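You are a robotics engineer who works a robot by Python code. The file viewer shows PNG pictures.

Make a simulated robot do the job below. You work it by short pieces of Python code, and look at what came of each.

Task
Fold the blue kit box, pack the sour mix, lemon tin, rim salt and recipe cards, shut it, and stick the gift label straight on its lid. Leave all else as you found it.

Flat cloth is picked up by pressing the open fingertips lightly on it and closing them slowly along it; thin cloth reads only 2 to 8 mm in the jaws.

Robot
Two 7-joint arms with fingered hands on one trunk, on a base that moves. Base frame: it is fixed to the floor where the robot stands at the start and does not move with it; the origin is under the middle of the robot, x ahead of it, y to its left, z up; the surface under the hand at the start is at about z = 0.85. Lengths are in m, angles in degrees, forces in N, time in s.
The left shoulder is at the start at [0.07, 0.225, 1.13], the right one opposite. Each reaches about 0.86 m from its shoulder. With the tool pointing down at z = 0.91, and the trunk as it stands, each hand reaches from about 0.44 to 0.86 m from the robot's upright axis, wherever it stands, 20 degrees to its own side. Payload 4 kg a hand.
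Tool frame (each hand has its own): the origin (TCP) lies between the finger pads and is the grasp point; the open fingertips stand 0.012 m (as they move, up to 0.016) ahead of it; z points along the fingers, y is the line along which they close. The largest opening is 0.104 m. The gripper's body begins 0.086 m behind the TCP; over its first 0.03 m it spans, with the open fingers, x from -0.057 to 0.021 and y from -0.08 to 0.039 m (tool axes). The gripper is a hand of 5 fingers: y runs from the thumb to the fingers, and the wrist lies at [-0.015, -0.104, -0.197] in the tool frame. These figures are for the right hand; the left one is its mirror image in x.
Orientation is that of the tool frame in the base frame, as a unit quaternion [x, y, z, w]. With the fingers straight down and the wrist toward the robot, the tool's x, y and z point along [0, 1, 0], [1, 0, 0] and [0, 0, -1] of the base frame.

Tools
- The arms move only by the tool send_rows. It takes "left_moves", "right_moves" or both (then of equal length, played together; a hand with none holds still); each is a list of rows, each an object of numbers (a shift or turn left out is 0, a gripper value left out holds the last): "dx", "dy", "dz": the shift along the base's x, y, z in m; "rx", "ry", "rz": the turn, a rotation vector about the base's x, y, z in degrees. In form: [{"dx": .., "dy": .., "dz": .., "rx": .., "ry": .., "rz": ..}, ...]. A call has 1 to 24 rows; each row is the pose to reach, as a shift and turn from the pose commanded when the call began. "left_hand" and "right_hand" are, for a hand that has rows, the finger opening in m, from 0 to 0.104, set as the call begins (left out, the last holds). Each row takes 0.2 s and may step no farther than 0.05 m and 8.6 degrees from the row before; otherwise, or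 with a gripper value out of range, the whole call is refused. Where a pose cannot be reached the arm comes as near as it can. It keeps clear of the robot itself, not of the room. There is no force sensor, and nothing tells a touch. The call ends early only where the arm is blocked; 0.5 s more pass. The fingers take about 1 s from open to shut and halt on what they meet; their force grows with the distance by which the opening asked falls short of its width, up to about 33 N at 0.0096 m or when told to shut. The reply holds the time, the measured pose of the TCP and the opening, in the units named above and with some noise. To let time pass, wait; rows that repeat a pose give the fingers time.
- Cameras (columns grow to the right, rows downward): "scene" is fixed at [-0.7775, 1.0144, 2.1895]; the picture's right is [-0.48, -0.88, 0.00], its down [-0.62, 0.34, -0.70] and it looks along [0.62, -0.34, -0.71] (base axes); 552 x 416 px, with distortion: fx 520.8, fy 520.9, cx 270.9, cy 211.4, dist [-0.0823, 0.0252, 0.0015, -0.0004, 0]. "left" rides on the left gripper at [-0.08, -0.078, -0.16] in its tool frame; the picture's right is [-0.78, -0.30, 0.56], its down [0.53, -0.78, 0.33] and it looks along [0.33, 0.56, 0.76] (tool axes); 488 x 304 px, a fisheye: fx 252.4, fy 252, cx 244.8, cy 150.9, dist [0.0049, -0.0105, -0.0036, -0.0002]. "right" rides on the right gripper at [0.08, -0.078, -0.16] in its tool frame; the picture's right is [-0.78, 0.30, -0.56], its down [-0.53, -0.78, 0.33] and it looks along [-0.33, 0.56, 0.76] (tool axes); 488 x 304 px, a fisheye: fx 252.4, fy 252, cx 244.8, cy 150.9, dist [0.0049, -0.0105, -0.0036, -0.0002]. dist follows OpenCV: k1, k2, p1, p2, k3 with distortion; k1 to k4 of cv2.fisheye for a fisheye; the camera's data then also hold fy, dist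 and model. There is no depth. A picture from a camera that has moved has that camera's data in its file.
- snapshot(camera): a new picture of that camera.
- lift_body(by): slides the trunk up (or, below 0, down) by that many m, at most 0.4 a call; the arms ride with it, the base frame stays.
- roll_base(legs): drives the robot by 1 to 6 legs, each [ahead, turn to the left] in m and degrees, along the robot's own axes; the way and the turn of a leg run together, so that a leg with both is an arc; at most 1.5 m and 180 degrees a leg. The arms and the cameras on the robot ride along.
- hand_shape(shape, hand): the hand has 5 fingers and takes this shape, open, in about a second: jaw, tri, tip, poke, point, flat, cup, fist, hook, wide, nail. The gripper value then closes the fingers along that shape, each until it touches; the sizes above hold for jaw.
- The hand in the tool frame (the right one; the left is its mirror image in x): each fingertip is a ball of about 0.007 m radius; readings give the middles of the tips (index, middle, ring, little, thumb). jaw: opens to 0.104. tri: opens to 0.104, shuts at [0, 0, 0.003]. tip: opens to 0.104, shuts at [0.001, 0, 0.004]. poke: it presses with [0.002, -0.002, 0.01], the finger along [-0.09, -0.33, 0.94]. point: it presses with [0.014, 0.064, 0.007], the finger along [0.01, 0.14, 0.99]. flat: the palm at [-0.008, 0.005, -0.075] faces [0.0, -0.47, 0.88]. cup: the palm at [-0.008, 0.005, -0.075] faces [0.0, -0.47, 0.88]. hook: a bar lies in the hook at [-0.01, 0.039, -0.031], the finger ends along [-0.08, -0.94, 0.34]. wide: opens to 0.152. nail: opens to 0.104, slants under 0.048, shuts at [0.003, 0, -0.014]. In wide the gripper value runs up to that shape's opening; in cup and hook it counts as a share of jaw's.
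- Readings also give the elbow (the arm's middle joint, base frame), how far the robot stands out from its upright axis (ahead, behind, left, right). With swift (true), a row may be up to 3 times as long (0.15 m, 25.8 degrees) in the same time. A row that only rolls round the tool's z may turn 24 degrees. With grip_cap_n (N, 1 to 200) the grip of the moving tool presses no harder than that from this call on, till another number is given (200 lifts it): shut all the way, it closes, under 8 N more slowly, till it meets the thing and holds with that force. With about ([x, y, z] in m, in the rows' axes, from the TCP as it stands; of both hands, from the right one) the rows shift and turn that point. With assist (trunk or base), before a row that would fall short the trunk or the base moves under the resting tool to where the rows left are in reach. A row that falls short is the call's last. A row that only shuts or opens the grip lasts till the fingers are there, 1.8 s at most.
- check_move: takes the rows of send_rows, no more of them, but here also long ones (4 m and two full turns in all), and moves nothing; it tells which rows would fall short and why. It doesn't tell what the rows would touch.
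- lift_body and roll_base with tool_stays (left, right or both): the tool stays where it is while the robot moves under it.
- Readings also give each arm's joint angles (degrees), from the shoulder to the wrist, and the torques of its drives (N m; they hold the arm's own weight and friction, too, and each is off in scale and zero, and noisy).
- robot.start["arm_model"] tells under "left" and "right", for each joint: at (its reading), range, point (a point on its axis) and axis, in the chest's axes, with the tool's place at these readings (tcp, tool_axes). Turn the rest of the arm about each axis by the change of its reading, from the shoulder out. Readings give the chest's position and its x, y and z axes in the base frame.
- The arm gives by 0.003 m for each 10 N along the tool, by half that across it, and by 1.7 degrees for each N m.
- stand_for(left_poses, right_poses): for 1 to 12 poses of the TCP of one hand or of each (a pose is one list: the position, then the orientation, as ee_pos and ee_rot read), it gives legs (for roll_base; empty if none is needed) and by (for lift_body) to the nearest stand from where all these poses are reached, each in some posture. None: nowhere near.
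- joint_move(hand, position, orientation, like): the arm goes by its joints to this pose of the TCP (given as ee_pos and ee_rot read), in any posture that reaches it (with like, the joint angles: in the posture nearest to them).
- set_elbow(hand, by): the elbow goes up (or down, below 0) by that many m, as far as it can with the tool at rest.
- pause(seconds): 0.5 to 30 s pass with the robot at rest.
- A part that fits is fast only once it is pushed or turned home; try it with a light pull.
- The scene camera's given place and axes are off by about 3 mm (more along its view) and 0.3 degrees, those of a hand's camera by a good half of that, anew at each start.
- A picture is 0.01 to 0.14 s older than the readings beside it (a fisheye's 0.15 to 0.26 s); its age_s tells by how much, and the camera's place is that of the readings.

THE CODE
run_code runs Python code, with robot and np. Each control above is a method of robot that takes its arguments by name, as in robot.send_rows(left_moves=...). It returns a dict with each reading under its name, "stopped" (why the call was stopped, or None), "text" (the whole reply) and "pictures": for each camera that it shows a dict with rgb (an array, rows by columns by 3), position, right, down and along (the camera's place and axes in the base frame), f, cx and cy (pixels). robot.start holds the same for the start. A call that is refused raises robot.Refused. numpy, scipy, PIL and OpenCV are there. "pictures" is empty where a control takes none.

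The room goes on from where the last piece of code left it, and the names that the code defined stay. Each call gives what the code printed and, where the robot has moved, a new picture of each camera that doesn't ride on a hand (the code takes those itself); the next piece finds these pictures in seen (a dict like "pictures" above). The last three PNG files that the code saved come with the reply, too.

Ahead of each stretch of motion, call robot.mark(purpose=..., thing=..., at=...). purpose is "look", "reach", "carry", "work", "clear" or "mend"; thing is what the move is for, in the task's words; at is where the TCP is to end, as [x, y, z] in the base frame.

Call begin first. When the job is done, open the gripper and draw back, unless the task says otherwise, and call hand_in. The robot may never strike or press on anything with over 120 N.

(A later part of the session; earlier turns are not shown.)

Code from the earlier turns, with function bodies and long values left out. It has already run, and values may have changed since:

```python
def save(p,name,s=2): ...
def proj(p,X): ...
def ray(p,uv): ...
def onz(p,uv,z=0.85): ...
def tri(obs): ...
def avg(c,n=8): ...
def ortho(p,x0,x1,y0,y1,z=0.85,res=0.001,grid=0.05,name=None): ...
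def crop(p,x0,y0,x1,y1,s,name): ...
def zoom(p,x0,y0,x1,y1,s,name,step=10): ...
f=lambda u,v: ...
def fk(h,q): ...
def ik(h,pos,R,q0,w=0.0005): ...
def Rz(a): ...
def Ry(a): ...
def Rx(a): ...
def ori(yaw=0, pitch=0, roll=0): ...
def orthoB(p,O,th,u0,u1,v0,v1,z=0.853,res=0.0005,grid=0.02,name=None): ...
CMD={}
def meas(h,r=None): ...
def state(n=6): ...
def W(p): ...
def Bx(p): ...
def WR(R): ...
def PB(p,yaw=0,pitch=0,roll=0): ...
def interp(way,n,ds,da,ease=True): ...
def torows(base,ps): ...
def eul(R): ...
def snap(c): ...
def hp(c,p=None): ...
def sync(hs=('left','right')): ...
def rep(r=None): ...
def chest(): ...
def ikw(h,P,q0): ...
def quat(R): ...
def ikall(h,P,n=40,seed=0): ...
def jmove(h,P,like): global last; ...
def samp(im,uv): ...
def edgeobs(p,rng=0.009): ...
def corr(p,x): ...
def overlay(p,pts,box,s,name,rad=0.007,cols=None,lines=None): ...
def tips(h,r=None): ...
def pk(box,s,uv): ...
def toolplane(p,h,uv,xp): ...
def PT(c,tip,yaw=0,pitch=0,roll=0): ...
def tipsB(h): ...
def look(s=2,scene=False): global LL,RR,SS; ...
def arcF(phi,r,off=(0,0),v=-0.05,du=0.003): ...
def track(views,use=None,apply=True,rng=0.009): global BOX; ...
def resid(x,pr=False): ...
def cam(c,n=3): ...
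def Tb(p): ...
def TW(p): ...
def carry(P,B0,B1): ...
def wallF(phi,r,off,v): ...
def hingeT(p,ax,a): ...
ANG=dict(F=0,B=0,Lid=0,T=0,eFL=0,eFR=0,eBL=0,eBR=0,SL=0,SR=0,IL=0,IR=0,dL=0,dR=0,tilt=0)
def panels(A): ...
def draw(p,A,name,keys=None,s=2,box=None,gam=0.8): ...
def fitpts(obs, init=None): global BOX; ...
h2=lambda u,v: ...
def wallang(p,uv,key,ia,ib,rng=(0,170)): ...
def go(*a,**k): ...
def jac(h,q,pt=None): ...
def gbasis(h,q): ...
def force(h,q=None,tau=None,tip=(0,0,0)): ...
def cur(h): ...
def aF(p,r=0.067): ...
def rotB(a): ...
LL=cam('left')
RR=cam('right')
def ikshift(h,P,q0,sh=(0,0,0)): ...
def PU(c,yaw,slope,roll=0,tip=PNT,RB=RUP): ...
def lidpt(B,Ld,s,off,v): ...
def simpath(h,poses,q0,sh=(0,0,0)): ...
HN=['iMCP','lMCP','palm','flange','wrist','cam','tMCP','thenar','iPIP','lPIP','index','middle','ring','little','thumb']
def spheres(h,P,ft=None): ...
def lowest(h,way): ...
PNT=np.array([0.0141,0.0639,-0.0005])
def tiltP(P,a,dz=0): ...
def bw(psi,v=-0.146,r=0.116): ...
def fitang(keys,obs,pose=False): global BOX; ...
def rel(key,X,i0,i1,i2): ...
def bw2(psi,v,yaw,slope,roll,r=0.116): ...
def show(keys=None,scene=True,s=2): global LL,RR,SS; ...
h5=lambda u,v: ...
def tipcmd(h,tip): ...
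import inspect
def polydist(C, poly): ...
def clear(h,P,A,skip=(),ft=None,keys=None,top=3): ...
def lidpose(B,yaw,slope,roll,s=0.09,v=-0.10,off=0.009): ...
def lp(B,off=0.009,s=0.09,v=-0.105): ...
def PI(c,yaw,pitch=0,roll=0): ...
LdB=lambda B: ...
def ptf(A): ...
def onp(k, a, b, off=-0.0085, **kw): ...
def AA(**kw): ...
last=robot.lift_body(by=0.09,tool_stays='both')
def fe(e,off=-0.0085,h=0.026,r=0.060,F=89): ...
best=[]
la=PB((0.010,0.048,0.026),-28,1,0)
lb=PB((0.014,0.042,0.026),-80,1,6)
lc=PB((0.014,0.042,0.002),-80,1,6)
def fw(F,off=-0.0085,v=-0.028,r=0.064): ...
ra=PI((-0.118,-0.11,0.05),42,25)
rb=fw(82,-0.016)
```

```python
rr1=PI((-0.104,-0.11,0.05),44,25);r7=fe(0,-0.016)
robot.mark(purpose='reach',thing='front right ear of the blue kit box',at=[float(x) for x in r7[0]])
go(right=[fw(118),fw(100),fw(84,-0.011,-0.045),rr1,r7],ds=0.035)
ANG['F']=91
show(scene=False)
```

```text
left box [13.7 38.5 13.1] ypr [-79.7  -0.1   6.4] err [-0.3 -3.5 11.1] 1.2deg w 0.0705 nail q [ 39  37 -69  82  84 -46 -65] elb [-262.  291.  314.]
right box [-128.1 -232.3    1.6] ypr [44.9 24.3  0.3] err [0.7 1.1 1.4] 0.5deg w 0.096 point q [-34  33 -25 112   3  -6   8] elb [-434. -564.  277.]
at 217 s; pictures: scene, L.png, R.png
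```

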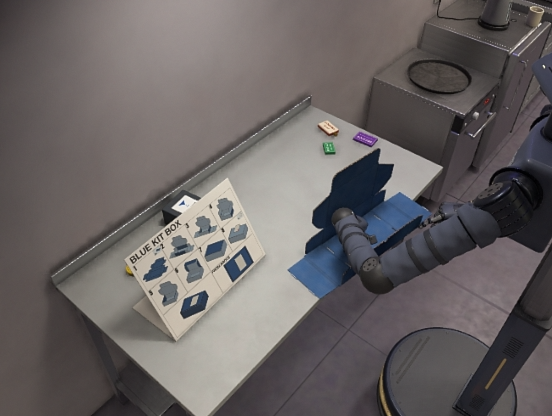

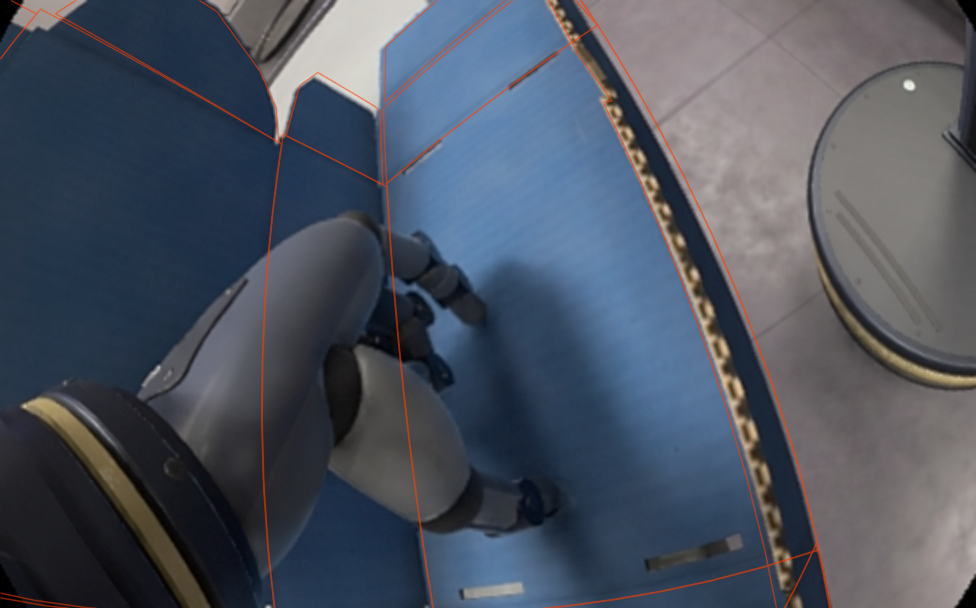

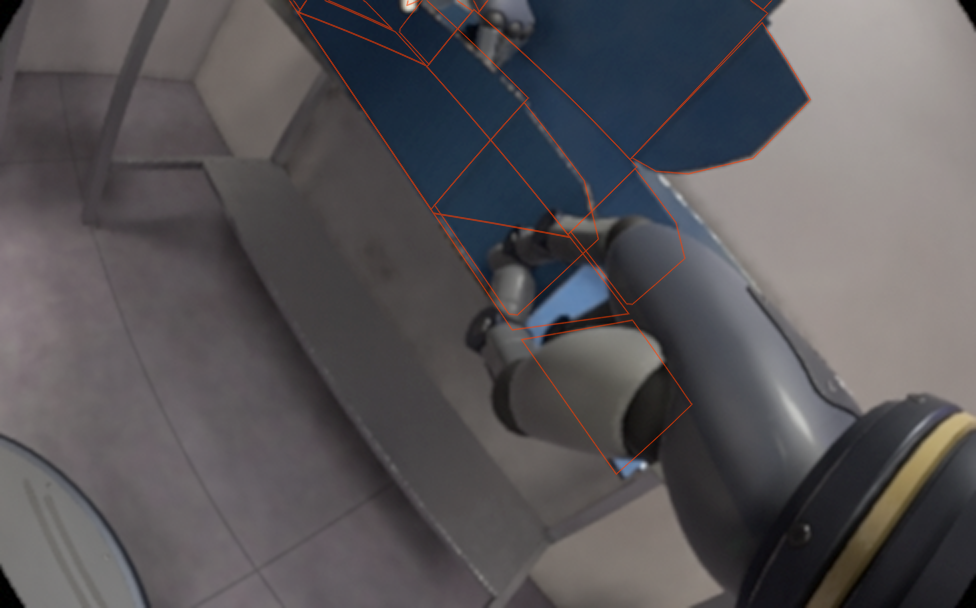

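```python
ANG['F']=89.5
es=(5,25,45,65,85,102,118,134)
for e in es: print(e,clear('right',fe(e),AA(eFR=e),('index',),top=2))
robot.mark(purpose='work',thing='front right ear of the blue kit box',at=[float(x) for x in fe(134)[0]])
go(right=[fe(e) for e in es],ds=0.028)
print(force('left'),force('right',tip=PNT),tipsB('right')[0])
ANG['eFR']=133
show()
```

```text
5 [(10, 'iPIP', 'eFR'), (33, 'thumb', 'eFR')]
25 [(13, 'iPIP', 'eFR'), (31, 'thumb', 'IR')]
45 [(16, 'iPIP', 'eFR'), (31, 'thumb', 'IR')]
65 [(18, 'iPIP', 'eFR'), (32, 'tMCP', 'IR')]
85 [(18, 'iPIP', 'eFR'), (34, 'thumb', 'SR')]
102 [(18, 'iPIP', 'eFR'), (31, 'thumb', 'eFR')]
118 [(16, 'iPIP', 'eFR'), (25, 'thumb', 'eFR')]
134 [(14, 'iPIP', 'eFR'), (17, 'thumb', 'eFR')]
left box [14.4 40.  13.7] ypr [-79.8  -0.1   6.5] err [ 0.4 -2.  11.7] 1.3deg w 0.0706 nail q [ 39  37 -69  82  84 -46 -65] elb [-262.  291.  314.]
right box [ -29.5 -149.2   16. ] ypr [77.7 12.1 -0.1] err [2.3 1.5 1.9] 0.4deg w 0.096 point q [ 40  45 -89 100  54 -16  -9] elb [-127. -555.  329.]
[  4.1  -3.3 -24.3] [ 1.7  0.7 -0.2] [-29.5 -85.1  30.5]
at 219 s; pictures: scene, L.png, R.png, S.png
```

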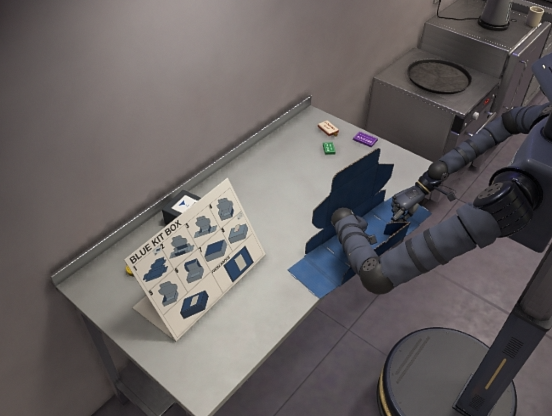

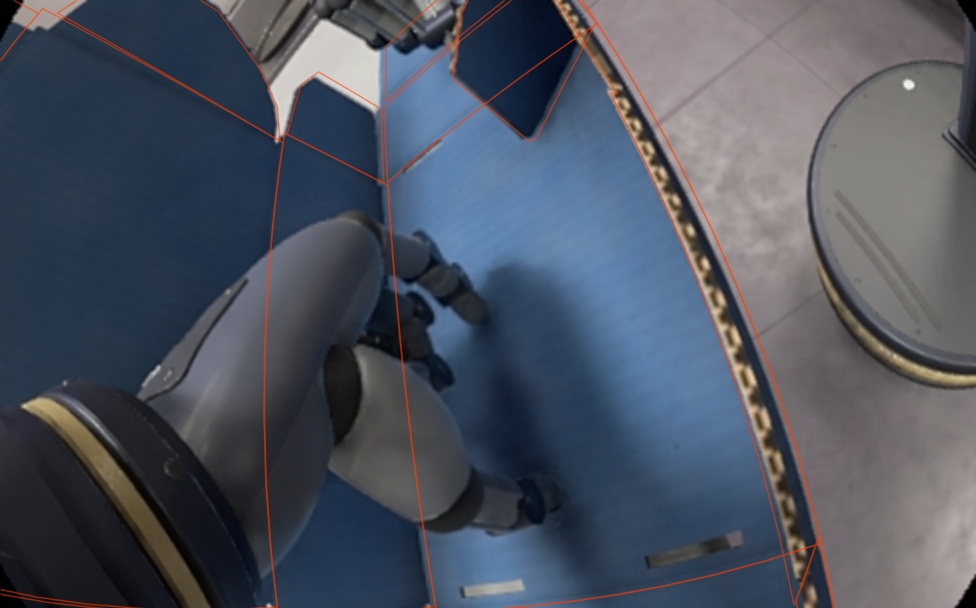

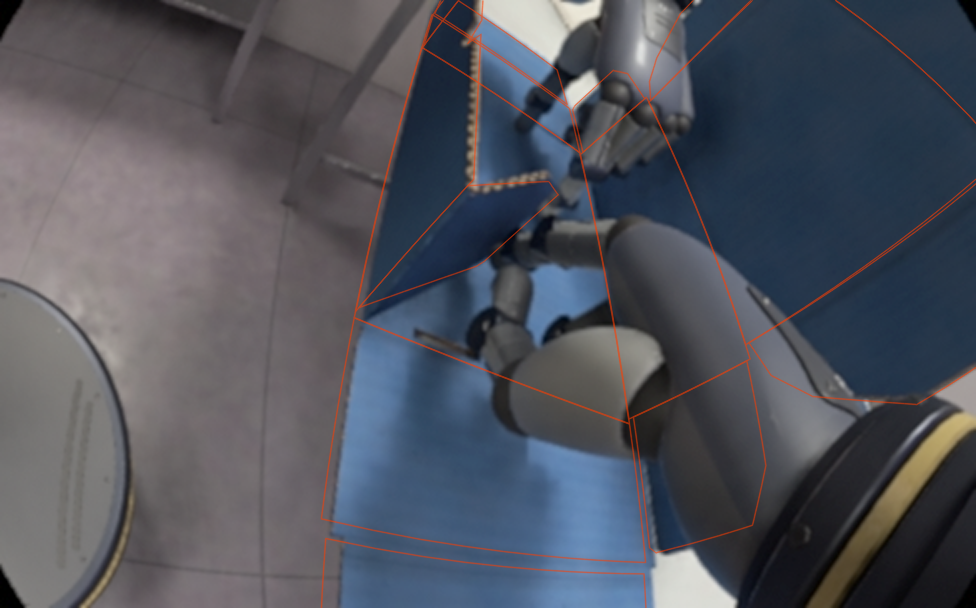

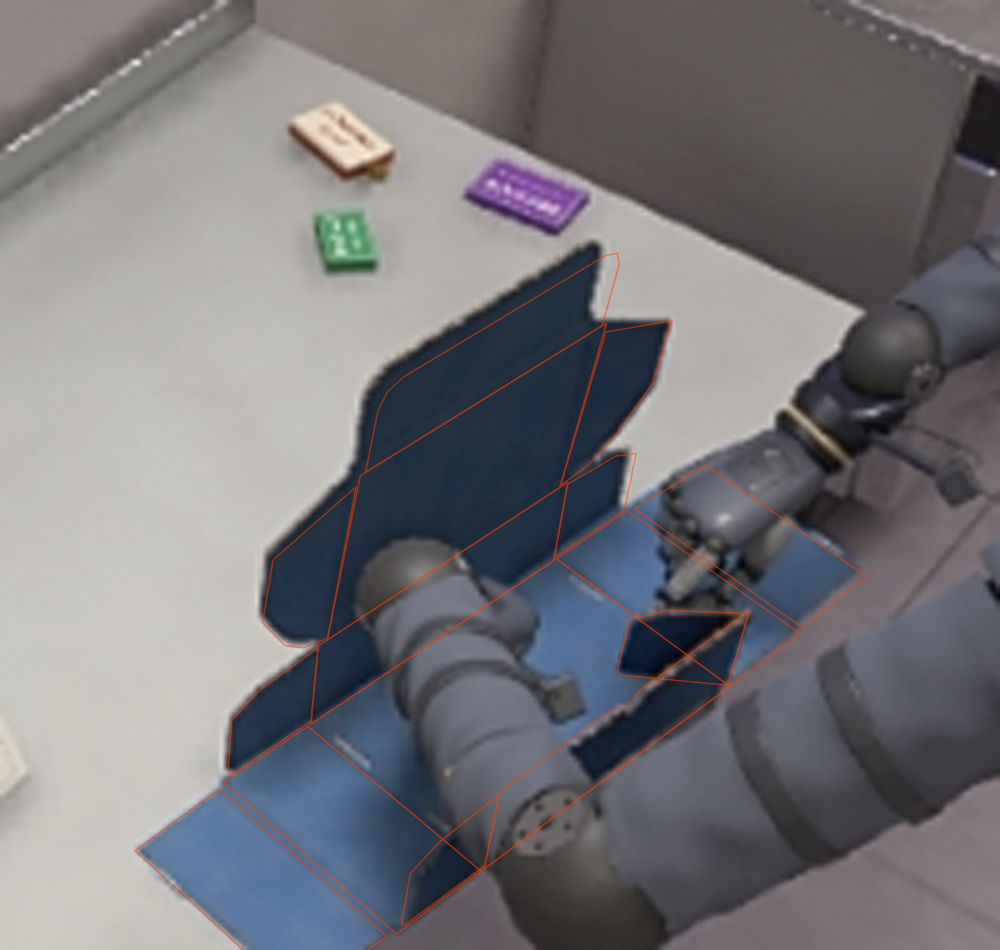

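```python
fitpts([(LL,h2(461,594),(0.058,0.119)),(LL,h2(524,587),(0.025,0.119)),(LL,h2(646,565),(-0.025,0.119)),(LL,h2(742,539),(-0.058,0.119)),(LL,h2(404,171),(0.058,-0.119)),(LL,h2(441,143),(0.025,-0.119)),(RR,h2(414,332),(-0.058,-0.119)),(RR,h2(331,534),(-0.0812,-0.2045))])
def be(e,off=-0.0085,h=0.026,r=0.060,B=89):
    return PI(onp('eBR',0.0812+h,-0.1223-r,off,eBR=e,B=B),np.interp(e,[0,30,60,90,112,134],[92,85,70,60,55,55]),np.interp(e,[0,60,134],[22,20,15]))
t1=fe(108);t2=fe(84,-0.010);t3=PI((0.02,-0.195,0.032),80,18);t4=PI((0.075,-0.222,0.032),88,22);t5=PI((0.102,-0.212,0.03),92,22);t6=be(0,-0.018)
way=[t1,t2,t3,t4,t5,t6]
for P in interp([CMD['right']]+way,14,0.045,8,False)[2:]: print(clear('right',P,AA(eFR=90),top=2))
es=(5,25,45,65,85,102,118,134)
for e in es: print(e,clear('right',be(e),AA(eFR=90,eBR=e),top=3))
simpath('right',way+[be(e) for e in es],last['right_joint angles'])
r=go(right=way+[be(e) for e in es],check=True)
```

```text
fit [0.0295 0.1006 0.    ] 11.719016816938481 [-1.9 -0.2 -1.   0.   0.7  0.5  1.6  0.9 -0.8 -0.7 -1.3 -2.7  1.3  1.   1.4  1.1]
[(7, 'index', 'eFR'), (18, 'index', 'SR')]
[(19, 'index', 'SR'), (20, 'index', 'eFR')]
[(20, 'index', 'SR'), (34, 'index', 'eFR')]
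[(21, 'index', 'SR'), (33, 'index', 'IR')]
[(22, 'index', 'SR'), (26, 'index', 'IR')]
[(22, 'index', 'SR'), (23, 'index', 'IR')]
[(22, 'index', 'IR'), (23, 'index', 'SR')]
[(14, 'index', 'eBR'), (22, 'index', 'IR')]
[(11, 'index', 'eBR'), (22, 'index', 'IR')]
[(11, 'index', 'eBR'), (25, 'index', 'IR')]
[(11, 'index', 'eBR'), (25, 'index', 'SR')]
[(9, 'index', 'eBR'), (17, 'iPIP', 'eBR')]
5 [(0, 'index', 'eBR'), (9, 'iPIP', 'eBR'), (16, 'thumb', 'eBR')]
25 [(-1, 'index', 'eBR'), (13, 'iPIP', 'eBR'), (17, 'index', 'SR')]
45 [(-1, 'index', 'eBR'), (16, 'iPIP', 'eBR'), (18, 'index', 'SR')]
65 [(-1, 'index', 'eBR'), (18, 'iPIP', 'eBR'), (18, 'index', 'SR')]
85 [(-1, 'index', 'eBR'), (18, 'index', 'SR'), (19, 'iPIP', 'eBR')]
102 [(-1, 'index', 'eBR'), (17, 'iPIP', 'eFR'), (17, 'index', 'eFR')]
118 [(-1, 'index', 'eBR'), (1, 'thumb', 'eFR'), (14, 'iPIP', 'eFR')]
134 [(-1, 'index', 'eBR'), (4, 'thumb', 'eFR'), (14, 'iPIP', 'eBR')]
[ -25. -175.   12.] [ 42.  48. -92.  99.  57.  -9. -10.] 0.0 0.0 elb [-140. -565.  345.]
[ -31. -201.   10.] [ 32.  53. -83. 101.  52.  -7.  -8.] 0.0 0.0 elb [-177. -592.  340.]
[  23. -257.   12.] [  68.   49. -128.   86.   30.   23.   28.] 0.0 0.0 elb [ -89. -564.  424.]
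[  87. -282.    8.] [  68.   39. -133.   60.   24.   48.   38.] 0.0 0.0 elb [ -63. -516.  409.]
[ 118. -271.    6.] [  66.   31. -134.   45.   22.   58.   43.] 0.0 0.0 elb [ -52. -475.  391.]
[ 116. -241.    2.] [  66.   29. -134.   46.   23.   54.   44.] 0.0 0.0 elb [ -49. -464.  388.]
[ 100. -242.    3.] [  67.   32. -134.   54.   23.   49.   41.] 0.0 0.0 elb [ -51. -480.  396.]
[  74. -240.    4.] [  68.   38. -131.   67.   26.   39.   37.] 0.0 0.0 elb [ -60. -510.  408.]
[  46. -232.    5.] [  63.   45. -122.   80.   31.   24.   29.] 0.0 0.0 elb [ -86. -545.  400.]
[  22. -216.    6.] [ 46.  51. -99.  91.  33.   7.  19.] 0.0 0.0 elb [-136. -577.  364.]
[   6. -196.    7.] [ 28.  50. -77.  97.  24.  -7.  21.] 0.0 0.0 elb [-184. -582.  323.]
[   0. -177.    9.] [ 20.  46. -67. 100.  17. -16.  25.] 0.0 0.0 elb [-207. -570.  296.]
[   1. -160.   10.] [ 18.  42. -64. 100.  14. -21.  26.] 0.0 0.0 elb [-212. -553.  279.]
[   9. -145.   11.] [ 21.  40. -66.  99.  16. -24.  25.] 0.0 0.0 elb [-199. -542.  277.]
14 rows; every row is in reach
right fingertips at the last pose, as now bent (base frame): [[0.163, 0.081, 0.88], [0.152, -0.005, 0.916], [0.164, -0.014, 0.92], [0.174, -0.02, 0.924], [0.144, 0.048, 0.896]]
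at 219 s; pictures: scene
```

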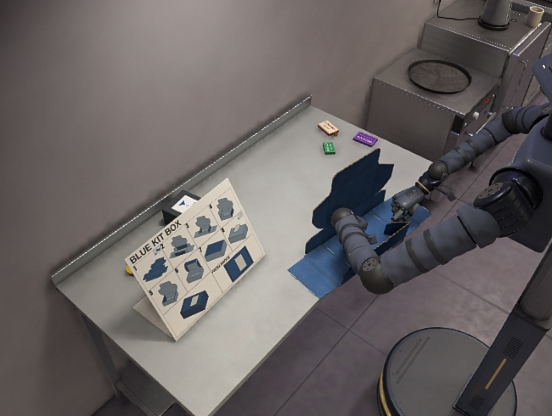

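```python
def be(e,off=-0.0085,h=0.026,r=0.060,B=89):
    return PI(onp('eBR',0.0812+h,-0.1223-r,off,eBR=e,B=B),np.interp(e,[0,30,60,90,112,134],[92,85,74,68,66,63]),np.interp(e,[0,60,134],[22,20,18]))
for e in (102,118,134): print(e,clear('right',be(e),AA(eFR=90,eBR=e),('index',),top=3))
robot.mark(purpose='reach',thing='back right ear of the blue kit box',at=[float(x) for x in t6[0]])
go(right=way,ds=0.035)
ANG['eFR']=90
show()
```

```text
102 [(20, 'iPIP', 'eBR'), (21, 'iPIP', 'eFR'), (22, 'thumb', 'eFR')]
118 [(7, 'thumb', 'eFR'), (17, 'iPIP', 'eBR'), (17, 'iPIP', 'eFR')]
134 [(6, 'thumb', 'eFR'), (14, 'iPIP', 'eBR'), (16, 'lMCP', 'dR')]
left box [11.  42.7 14. ] ypr [-80.3   0.1   6.4] err [-0.1 -0.8 12. ] 1.0deg w 0.0706 nail q [ 39  37 -69  82  84 -46 -66] elb [-263.  292.  314.]
right box [ 117.3 -238.1    6.5] ypr [91.6 22.1  0.3] err [1.5 2.7 4.2] 0.5deg w 0.0 point q [  64   32 -124   47   12   53   48] elb [ -56. -472.  379.]
at 221 s; pictures: scene, L.png, R.png, S.png
```

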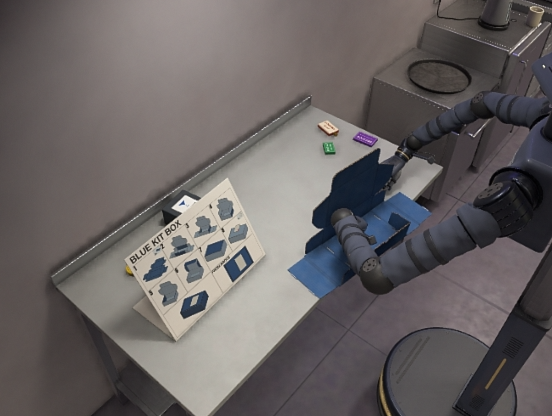

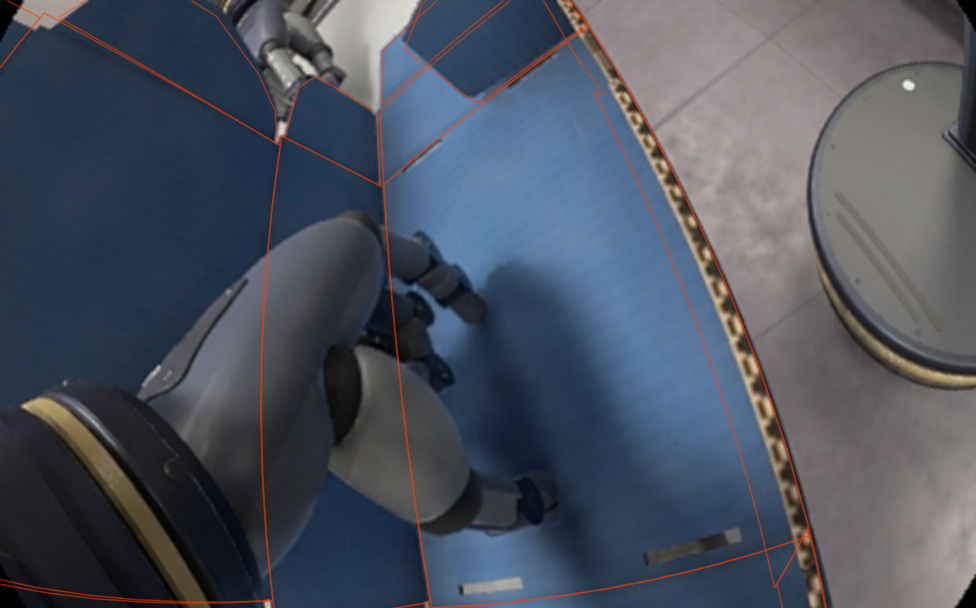

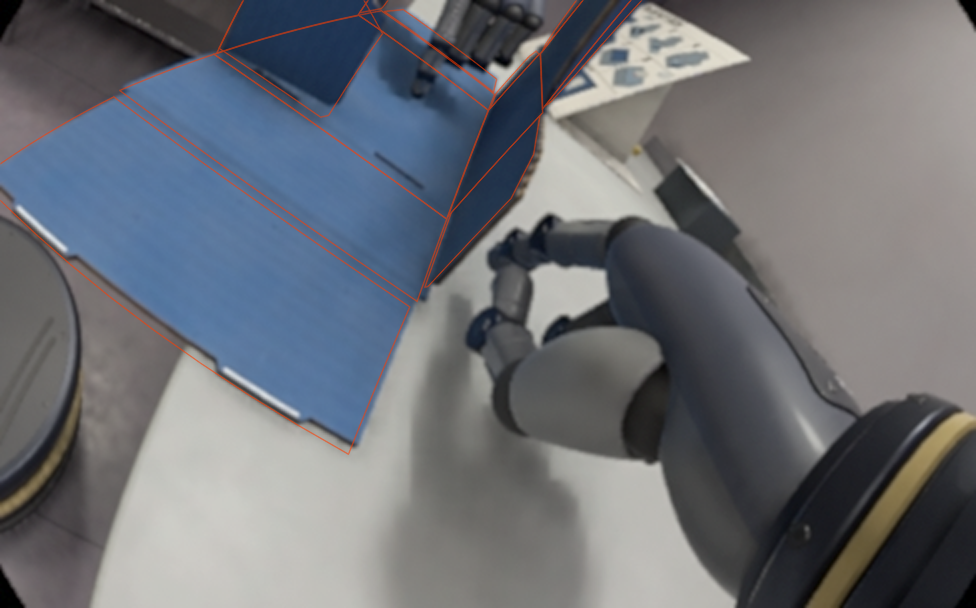

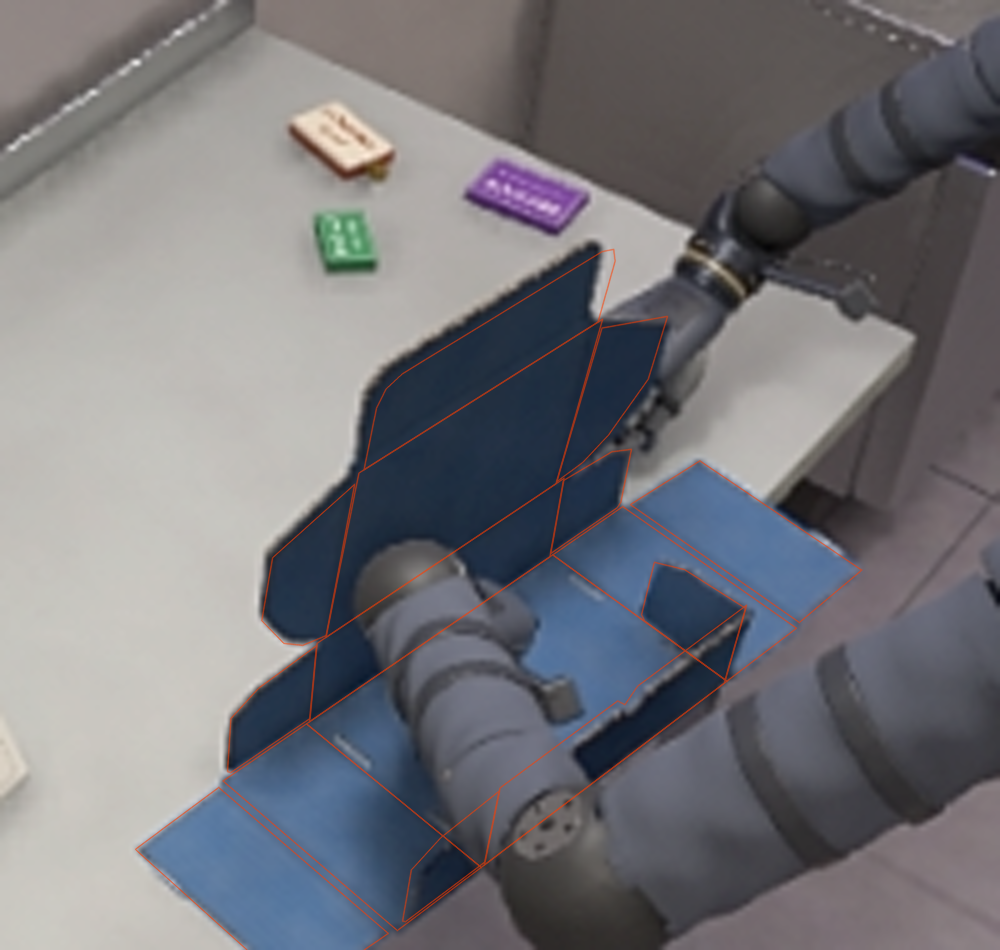

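```python
es=(5,25,45,65,85,102,118,135)
robot.mark(purpose='work',thing='back right ear of the blue kit box',at=[float(x) for x in be(135)[0]])
go(right=[be(e) for e in es],ds=0.028)
print(force('left'),force('right',tip=PNT),tipsB('right')[0])
ANG.update(F=85,eFR=91,eBR=134)
show()
```

```text
left box [10.9 43.  13.8] ypr [-80.2   0.    6.4] err [-0.2 -0.5 11.8] 1.1deg w 0.0703 nail q [ 39  37 -69  82  84 -46 -66] elb [-263.  292.  314.]
right box [  20.4 -144.9    9.1] ypr [62.8 18.3  0.3] err [2.2 1.4 1.5] 0.5deg w 0.0 point q [ 34  43 -81  93  22 -10  26] elb [-150. -542.  309.]
[  4.3  -5.  -24.7] [ 3.8  2.9 -1.1] [ 35.  -84.6  30. ]
at 224 s; pictures: scene, L.png, R.png, S.png
```

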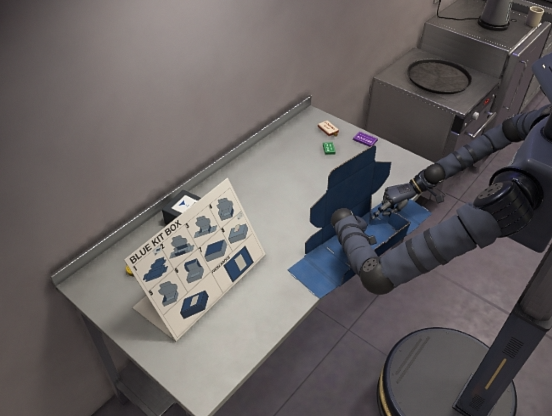

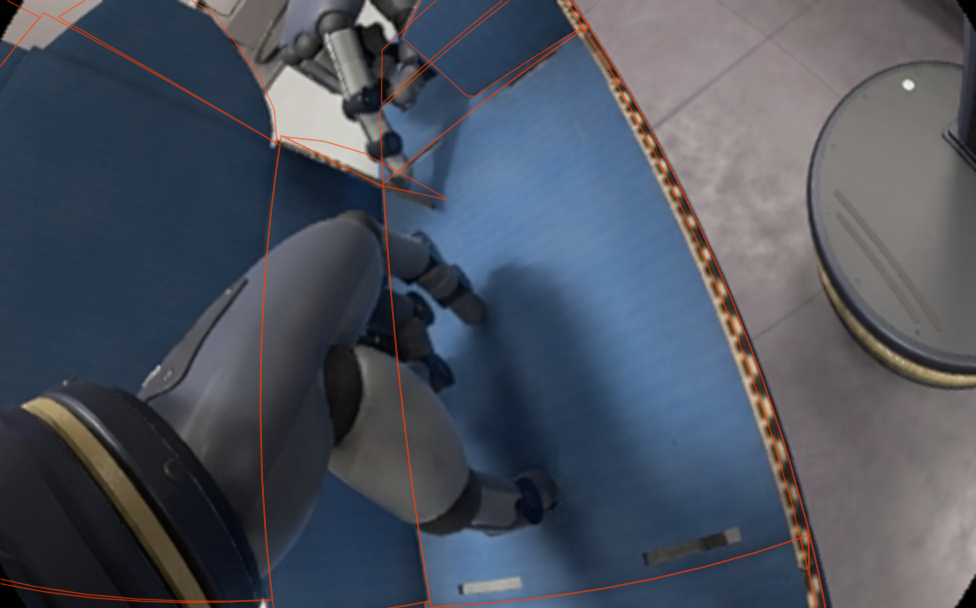

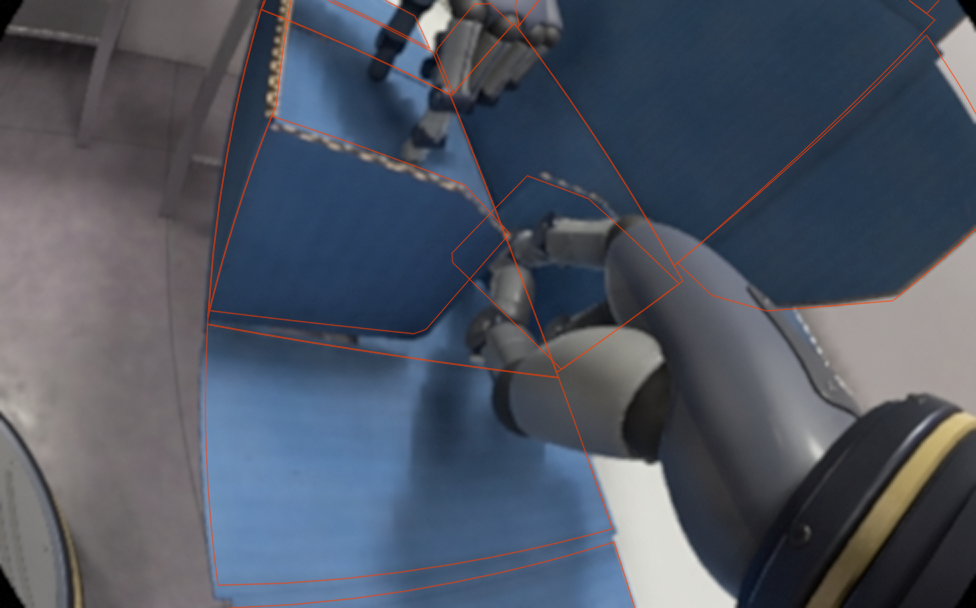

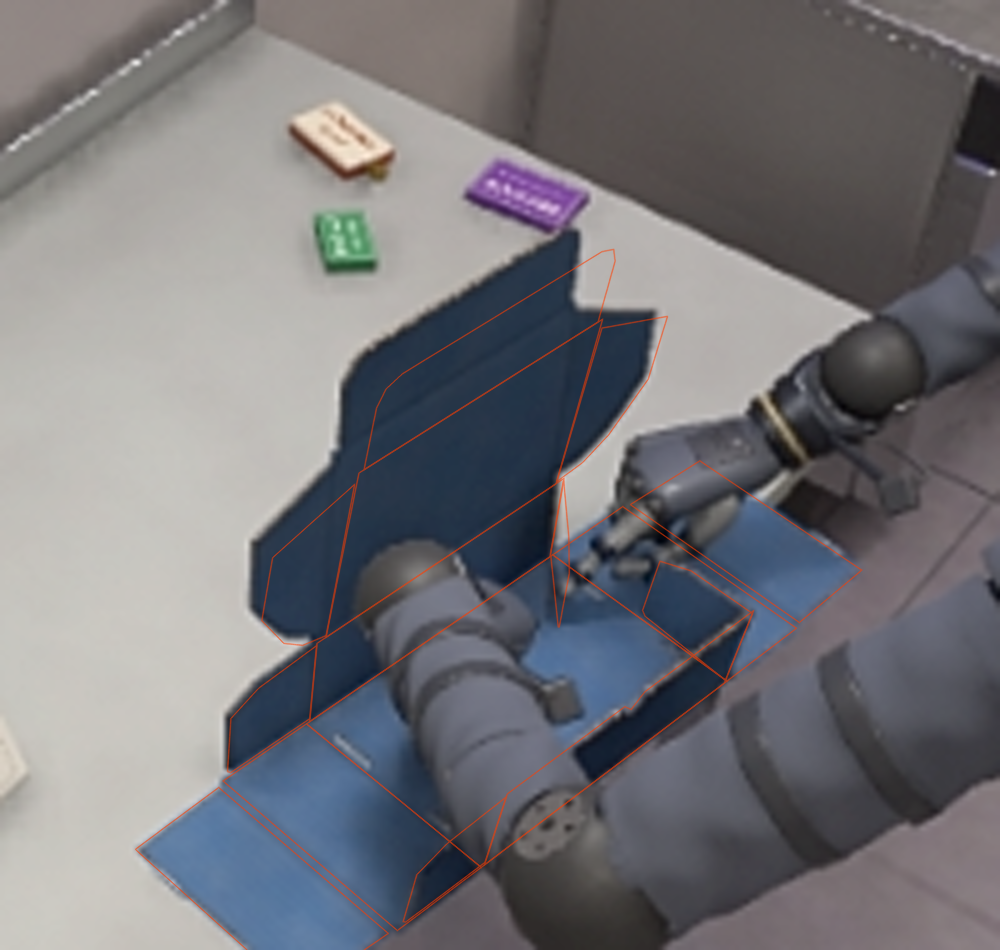

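```python
def jawft(w,h='right'):
    t=w/0.104;o=np.array([[0.006,0.059,0.003],[-0.011,0.059,0.004],[-0.028,0.06,0],[-0.043,0.057,-0.019],[0,-0.06,0.002]]);s=np.array([[0.006,0.007,0.004],[-0.011,0.007,0.004],[-0.027,0.008,0],[-0.042,0.01,-0.012],[0,-0.008,0.003]])
    return (s+(o-s)*t)*[1 if h=='right' else -1,1,1]
def PJ(c,pitch,yaw=90,w=0.104,h='right',roll=0): return PT(c,jawft(w,h)[1],yaw,pitch,roll)
def side(S,I,u,pitch,yaw,w,b=0.268,off=-0.0085,s='R'):
    m=1 if s=='L' else -1
    return PJ(onp('I'+s,u,m*b,off,**{'S'+s:S,'I'+s:I}),pitch,-m*yaw,w,'left' if s=='L' else 'right')
ANG.update(B=86,eBR=92)
K=[(0,0,-0.05,66,78,0.104,0.264,-0.021),(15,5,-0.05,66,78,0.104,0.264,-0.014),(30,10,-0.045,64,80,0.104,0.264,-0.0095),(50,14,-0.035,62,84,0.104,0.266,-0.0085),(70,15,-0.02,60,88,0.104,0.268,-0.0085),(90,15,-0.012,60,90,0.104,0.268,-0.0085),
   (90,50,-0.01,50,90,0.07,0.268,-0.0085),(90,90,-0.01,26,90,0.07,0.268,-0.0085),(90,120,-0.01,12,90,0.06,0.268,-0.0085),(90,150,-0.01,3,90,0.04,0.266,-0.0085),(90,178,-0.01,0,90,0.012,0.262,-0.0085)]
q=np.array(last['right_joint angles'])
for S,I,u,p,y,w,b,off in K:
    P=side(S,I,u,p,y,w,b,off);q,e,a=ikshift('right',P,q,(0,0,-0.08))
    C,r=spheres('right',P,jawft(w));tb=np.array([Tb(W(c)) for c in C])
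    dt=np.where(tb[:,0]>0,tb[:,2],np.hypot(tb[:,0],np.maximum(tb[:,2],0)))-r
    Cl,rl=spheres('left',hp('left'));D=np.linalg.norm(Cl[:,None]-C[None],axis=2)-rl[:,None]-r[None]
    print(S,I,q,e,a,'thumb',(C[-1]*1000).round(),'table',HN[dt.argmin()],round(dt.min()*1000),'L',round(D.min()*1000),clear('right',P,AA(SR=S,IR=I),('index','middle','ring'),jawft(w),top=3))
```

```text
0 0 [ 17.  42. -80.  49.  17.  86.  20.] 0.0 0.0 thumb [ -71. -311. -128.] table little 32 L 251 [(5, 'iPIP', 'IR'), (5, 'little', 'IR'), (40, 'lPIP', 'IR')]
15 5 [ 17.  52. -79.  67.  19.  78.  19.] 0.0 0.0 thumb [ -71. -309.  -79.] table little 46 L 240 [(8, 'little', 'IR'), (11, 'iPIP', 'IR'), (45, 'lPIP', 'IR')]
30 10 [ 20.  58. -79.  81.  18.  69.  21.] 0.0 0.0 thumb [ -65. -297.  -35.] table flange 68 L 222 [(11, 'little', 'IR'), (16, 'iPIP', 'IR'), (49, 'lPIP', 'IR')]
50 14 [ 26.  61. -79.  90.  15.  60.  27.] 0.0 0.0 thumb [ -52. -267.    9.] table thumb 57 L 194 [(17, 'little', 'IR'), (26, 'iPIP', 'IR'), (56, 'lPIP', 'IR')]
70 15 [ 34.  59. -81.  94.  11.  53.  35.] 0.0 0.0 thumb [ -33. -228.   36.] table thumb 45 L 161 [(20, 'little', 'IR'), (35, 'iPIP', 'IR'), (58, 'little', 'dR')]
90 15 [ 37.  53. -82.  93.   9.  49.  37.] 0.0 0.0 thumb [ -23. -179.   42.] table thumb 39 L 120 [(22, 'little', 'IR'), (41, 'iPIP', 'IR'), (44, 'thumb', 'SR')]
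90 50 [ 46.  51. -87. 100.   5.  32.  44.] 0.0 0.0 thumb [ -21. -139.   65.] table thumb 58 L 82 [(4, 'thumb', 'SR'), (8, 'thumb', 'eFR'), (16, 'thumb', 'IR')]
90 90 [  76.   45. -118.  107.    5.    8.   58.] 0.0 0.0 thumb [ -21. -139.   56.] table thumb 49 L 48 [(4, 'thumb', 'SR'), (8, 'thumb', 'eFR'), (17, 'little', 'IR')]
90 120 [  91.   33. -134.  108.   11.   -0.   64.] 0.0 0.0 thumb [ -21. -138.   46.] table thumb 40 L 35 [(4, 'thumb', 'SR'), (8, 'thumb', 'eFR'), (14, 'little', 'IR')]
90 150 [  97.   24. -142.  107.   16.   -3.   68.] 0.0 0.0 thumb [ -21. -139.   34.] table middle 27 L 45 [(4, 'thumb', 'SR'), (8, 'little', 'IR'), (8, 'thumb', 'eFR')]
90 178 [  98.   22. -144.  107.   32.   -4.   53.] 0.0 0.0 thumb [ -21. -136.   27.] table middle 18 L 48 [(1, 'thumb', 'SR'), (2, 'little', 'IR'), (4, 'little', 'eBR')]
at 224 s; pictures: none, as the robot has not moved
```

```python
o1=be(110);o2=be(84,-0.011);o3=PI((0.0,-0.22,0.05),72,35);o4=PJ((-0.05,-0.315,0.055),64,78)
for P in interp([CMD['right'],o1,o2,o3,o4],12,0.045,8,False)[2:]:
    C,r=spheres('right',P);tb=np.array([Tb(W(c)) for c in C]);dt=np.where(tb[:,0]>0,tb[:,2],np.hypot(tb[:,0],np.maximum(tb[:,2],0)))-r
    print(clear('right',P,AA(eBR=90),('index',),top=2),HN[dt.argmin()],round(dt.min()*1000))
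simpath('right',[o1,o2,o3,o4],last['right_joint angles'])
```

```text
[(25, 'tMCP', 'IR'), (34, 'thumb', 'SR')] index 26
[(26, 'tMCP', 'IR'), (38, 'thumb', 'IR')] index 32
[(38, 'tMCP', 'IR'), (41, 'thumb', 'IR')] index 39
[(42, 'thumb', 'IR'), (52, 'tMCP', 'IR')] index 45
[(41, 'thumb', 'IR'), (59, 'middle', 'IR')] little 51
[(40, 'thumb', 'IR'), (64, 'iPIP', 'IR')] little 51
[(43, 'thumb', 'IR'), (66, 'iPIP', 'IR')] little 55
[(48, 'thumb', 'IR'), (70, 'iPIP', 'IR')] lPIP 59
[(56, 'thumb', 'IR'), (76, 'iPIP', 'IR')] lPIP 64
[(67, 'thumb', 'IR'), (85, 'iPIP', 'IR')] lPIP 70
[  11. -171.    7.] [ 37.  47. -87.  94.  23.  -4.  26.] 0.0 0.0 elb [-152. -561.  331.]
[  15. -201.    6.] [ 44.  50. -96.  92.  23.   5.  28.] 0.0 0.0 elb [-138. -571.  357.]
[  -3. -274.   13.] [ 35.  57. -93.  82.  24.  36.  22.] 0.0 0.0 elb [-178. -604.  360.]
[ -67. -342.    4.] [ 21.  44. -90.  43.  25.  94.  19.] 0.0 0.0 elb [-208. -558.  287.]
at 224 s; pictures: none, as the robot has not moved
```

```python
robot.mark(purpose='reach',thing='right side flap of the blue kit box',at=[float(x) for x in o4[0]])
go(right=[o1,o2,o3,o4],ds=0.04)
show()
```

```text
left box [10.7 43.4 13.8] ypr [-80.3   0.    6.4] err [-0.4 -0.1 11.8] 1.1deg w 0.0705 nail q [ 39  37 -69  82  84 -46 -66] elb [-263.  292.  314.]
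right box [ -66.4 -340.3    6.1] ypr [78.  64.2  0. ] err [0.4 1.2 2.4] 0.2deg w 0.096 point q [ 20  44 -89  44  24  93  20] elb [-210. -556.  288.]
at 226 s; pictures: scene, L.png, R.png, S.png
```

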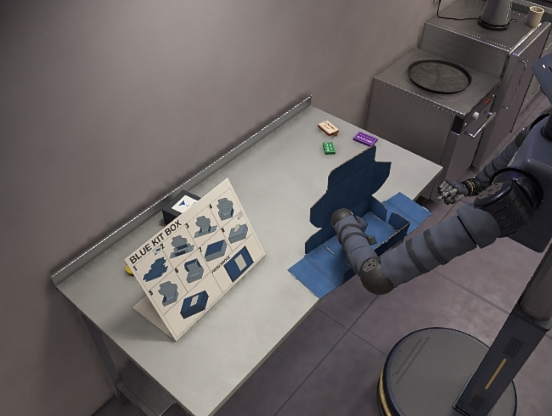

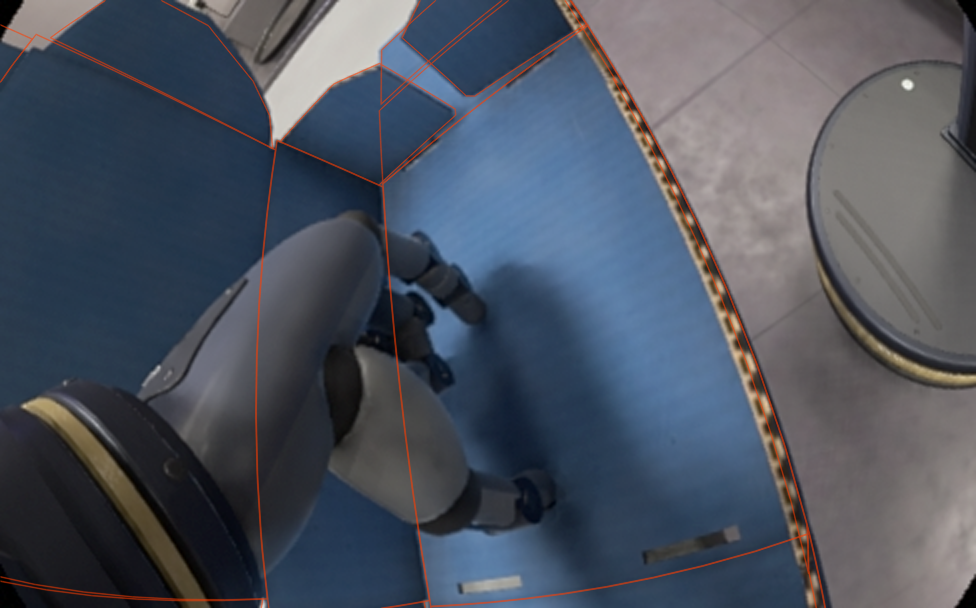

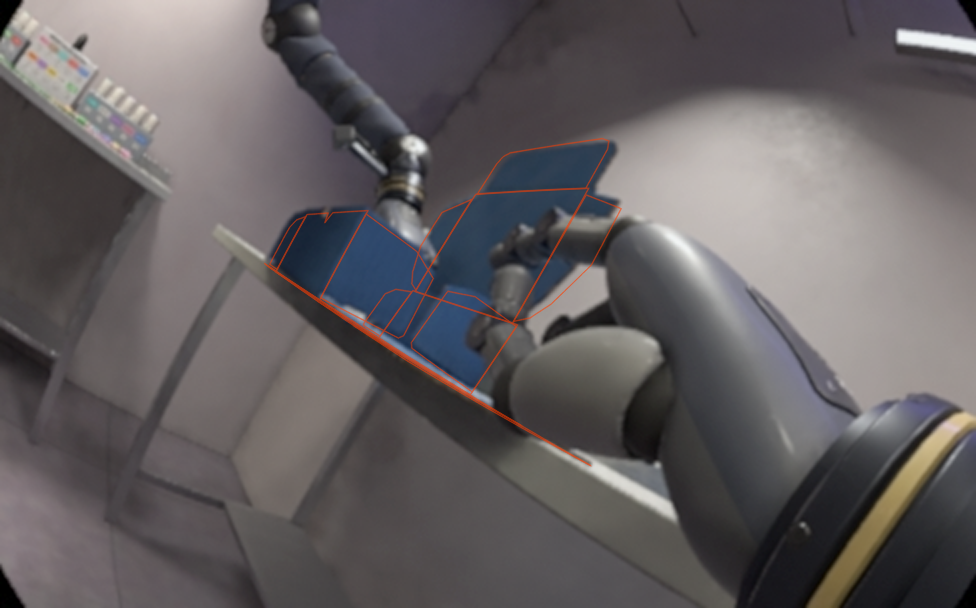

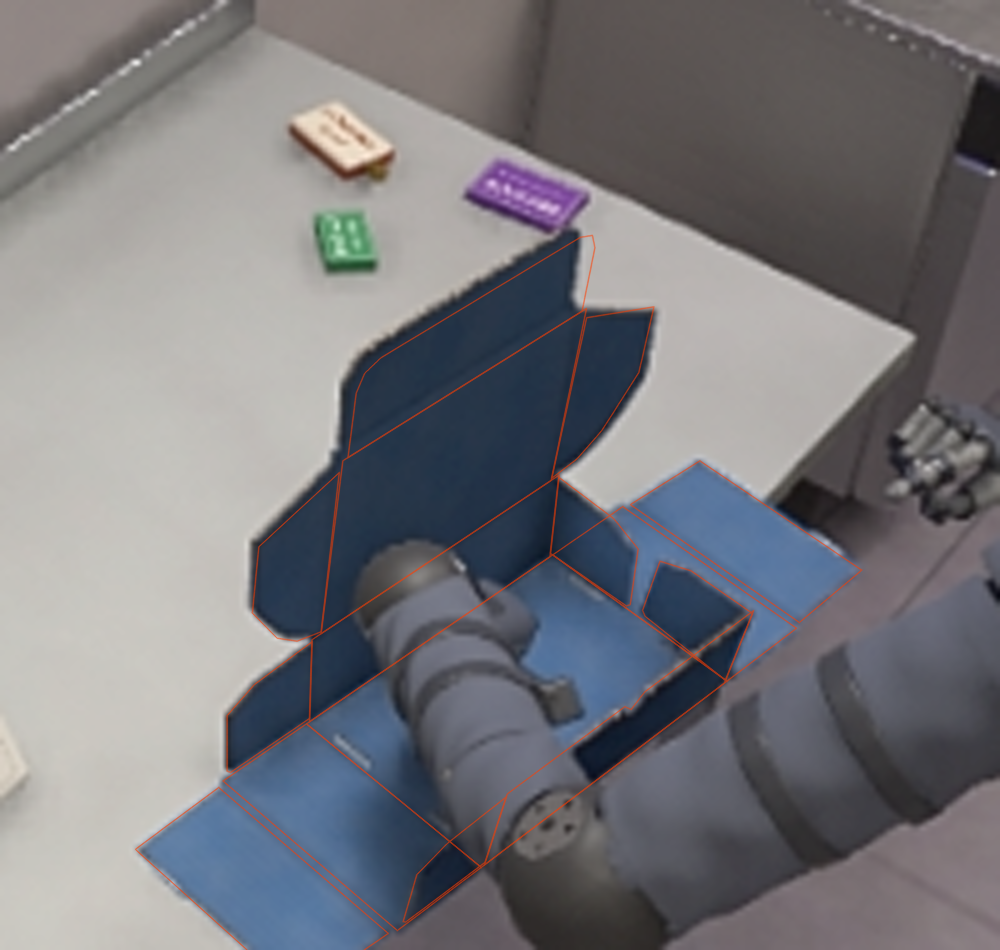

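```python
LL=cam('left',6);RR=cam('right',6);SS=cam('scene',6)
zoom(LL,0,0,160,100,6,'L.png');zoom(RR,230,60,330,170,8,'R.png');zoom(SS,350,135,410,215,12,'S.png')
```

```text
at 226 s; pictures: L.png, R.png, S.png
```

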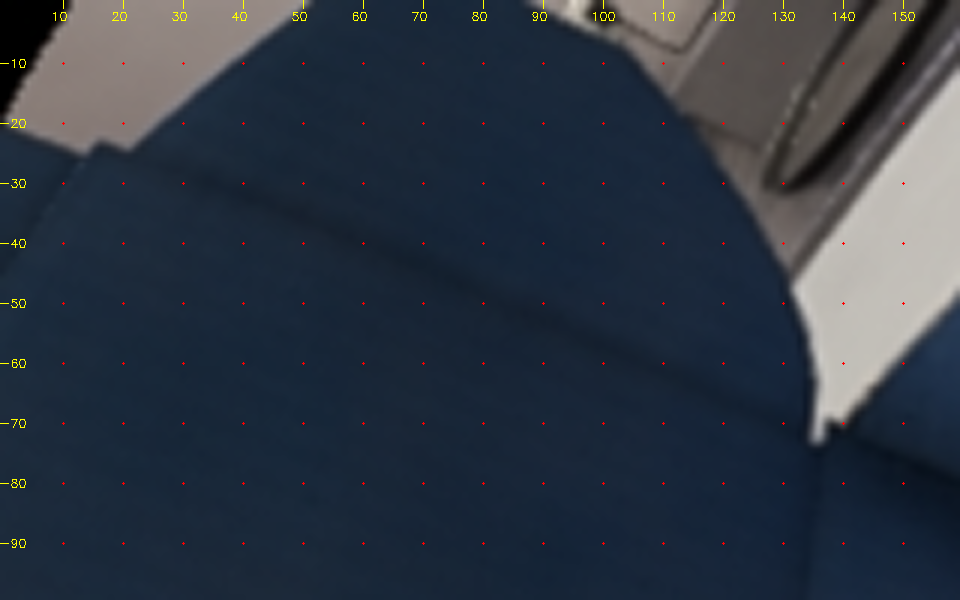

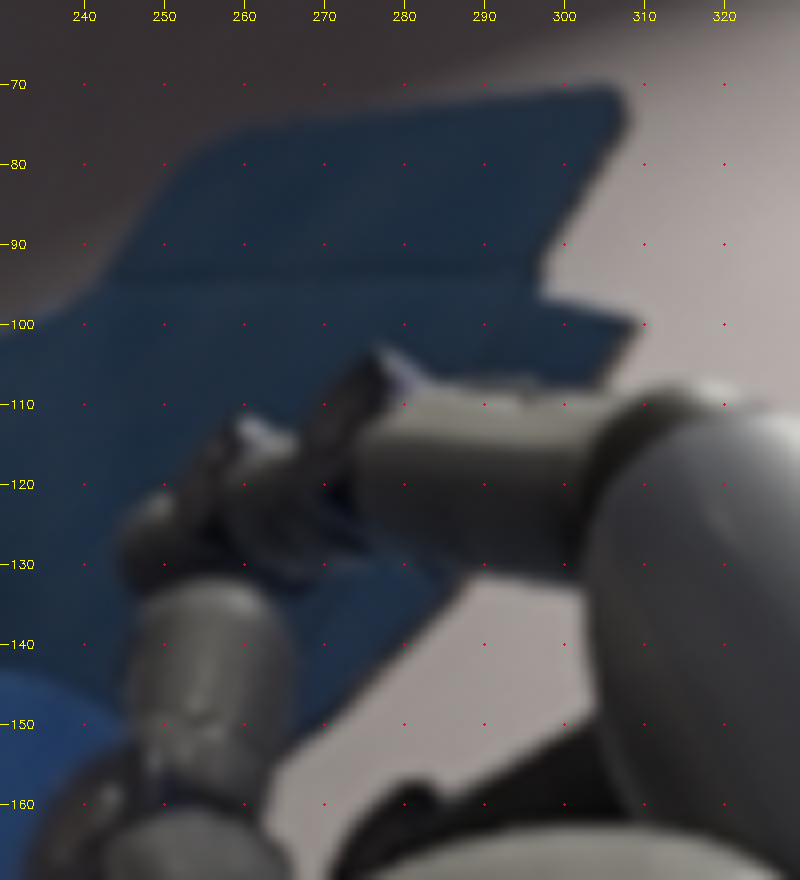

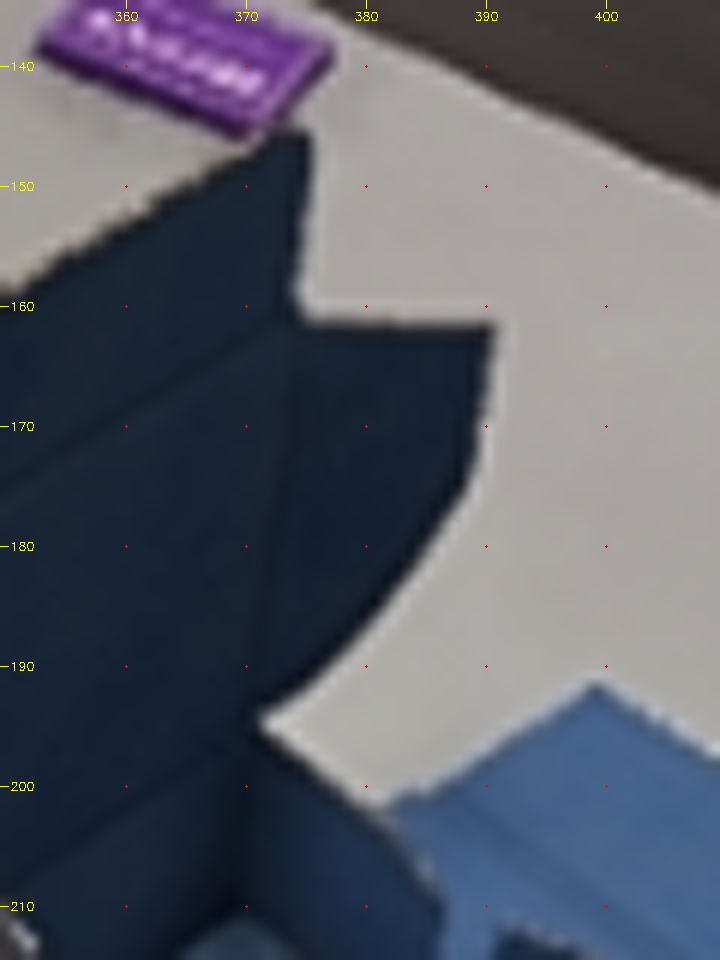

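```python
def tb(*obs):
    r=tri(list(obs)) if len(inspect.signature(tri).parameters)==1 else tri(*obs)
    return r
for nm,obs in [('dR4',[(RR,(309.3,99.8)),(SS,(390.8,161.5))]),('dR3',[(LL,(103,7.5)),(RR,(287.5,133)),(SS,(388.7,174))]),('lidR',[(LL,(16,23)),(RR,(297,95)),(SS,(374.3,160))]),('root',[(LL,(135.5,73)),(SS,(371,194.6))]),('flapcorner',[(LL,h2(381,49)),(SS,(399.2,191.3))])]:
    r=tb(*obs);X=r[0] if isinstance(r,tuple) else r
    print(nm,(Bx(X)*1000).round(1),r[1] if isinstance(r,tuple) else '')
```

```text
dR4 [  72.3 -180.6  209.8] [array([-1. ,  0.6]), array([ 0.2, -0.5])]
dR3 [  71.4 -179.4  146.2] [array([2.7, 1.9]), array([ 3.8, -3.7]), array([-0.6,  1.3])]
lidR [  92.8 -114.2  238. ] [array([-0.9, -0.2]), array([-0.7,  1. ]), array([ 0.4, -0.4])]
root [  86.6 -117.7   80.6] [array([ 0.5, -1.6]), array([-0.6,  0. ])]
flapcorner [  77.  -287.4    0.4] [array([-0.3,  0.2]), array([0.2, 0.1])]
at 226 s; pictures: none, as the robot has not moved
```

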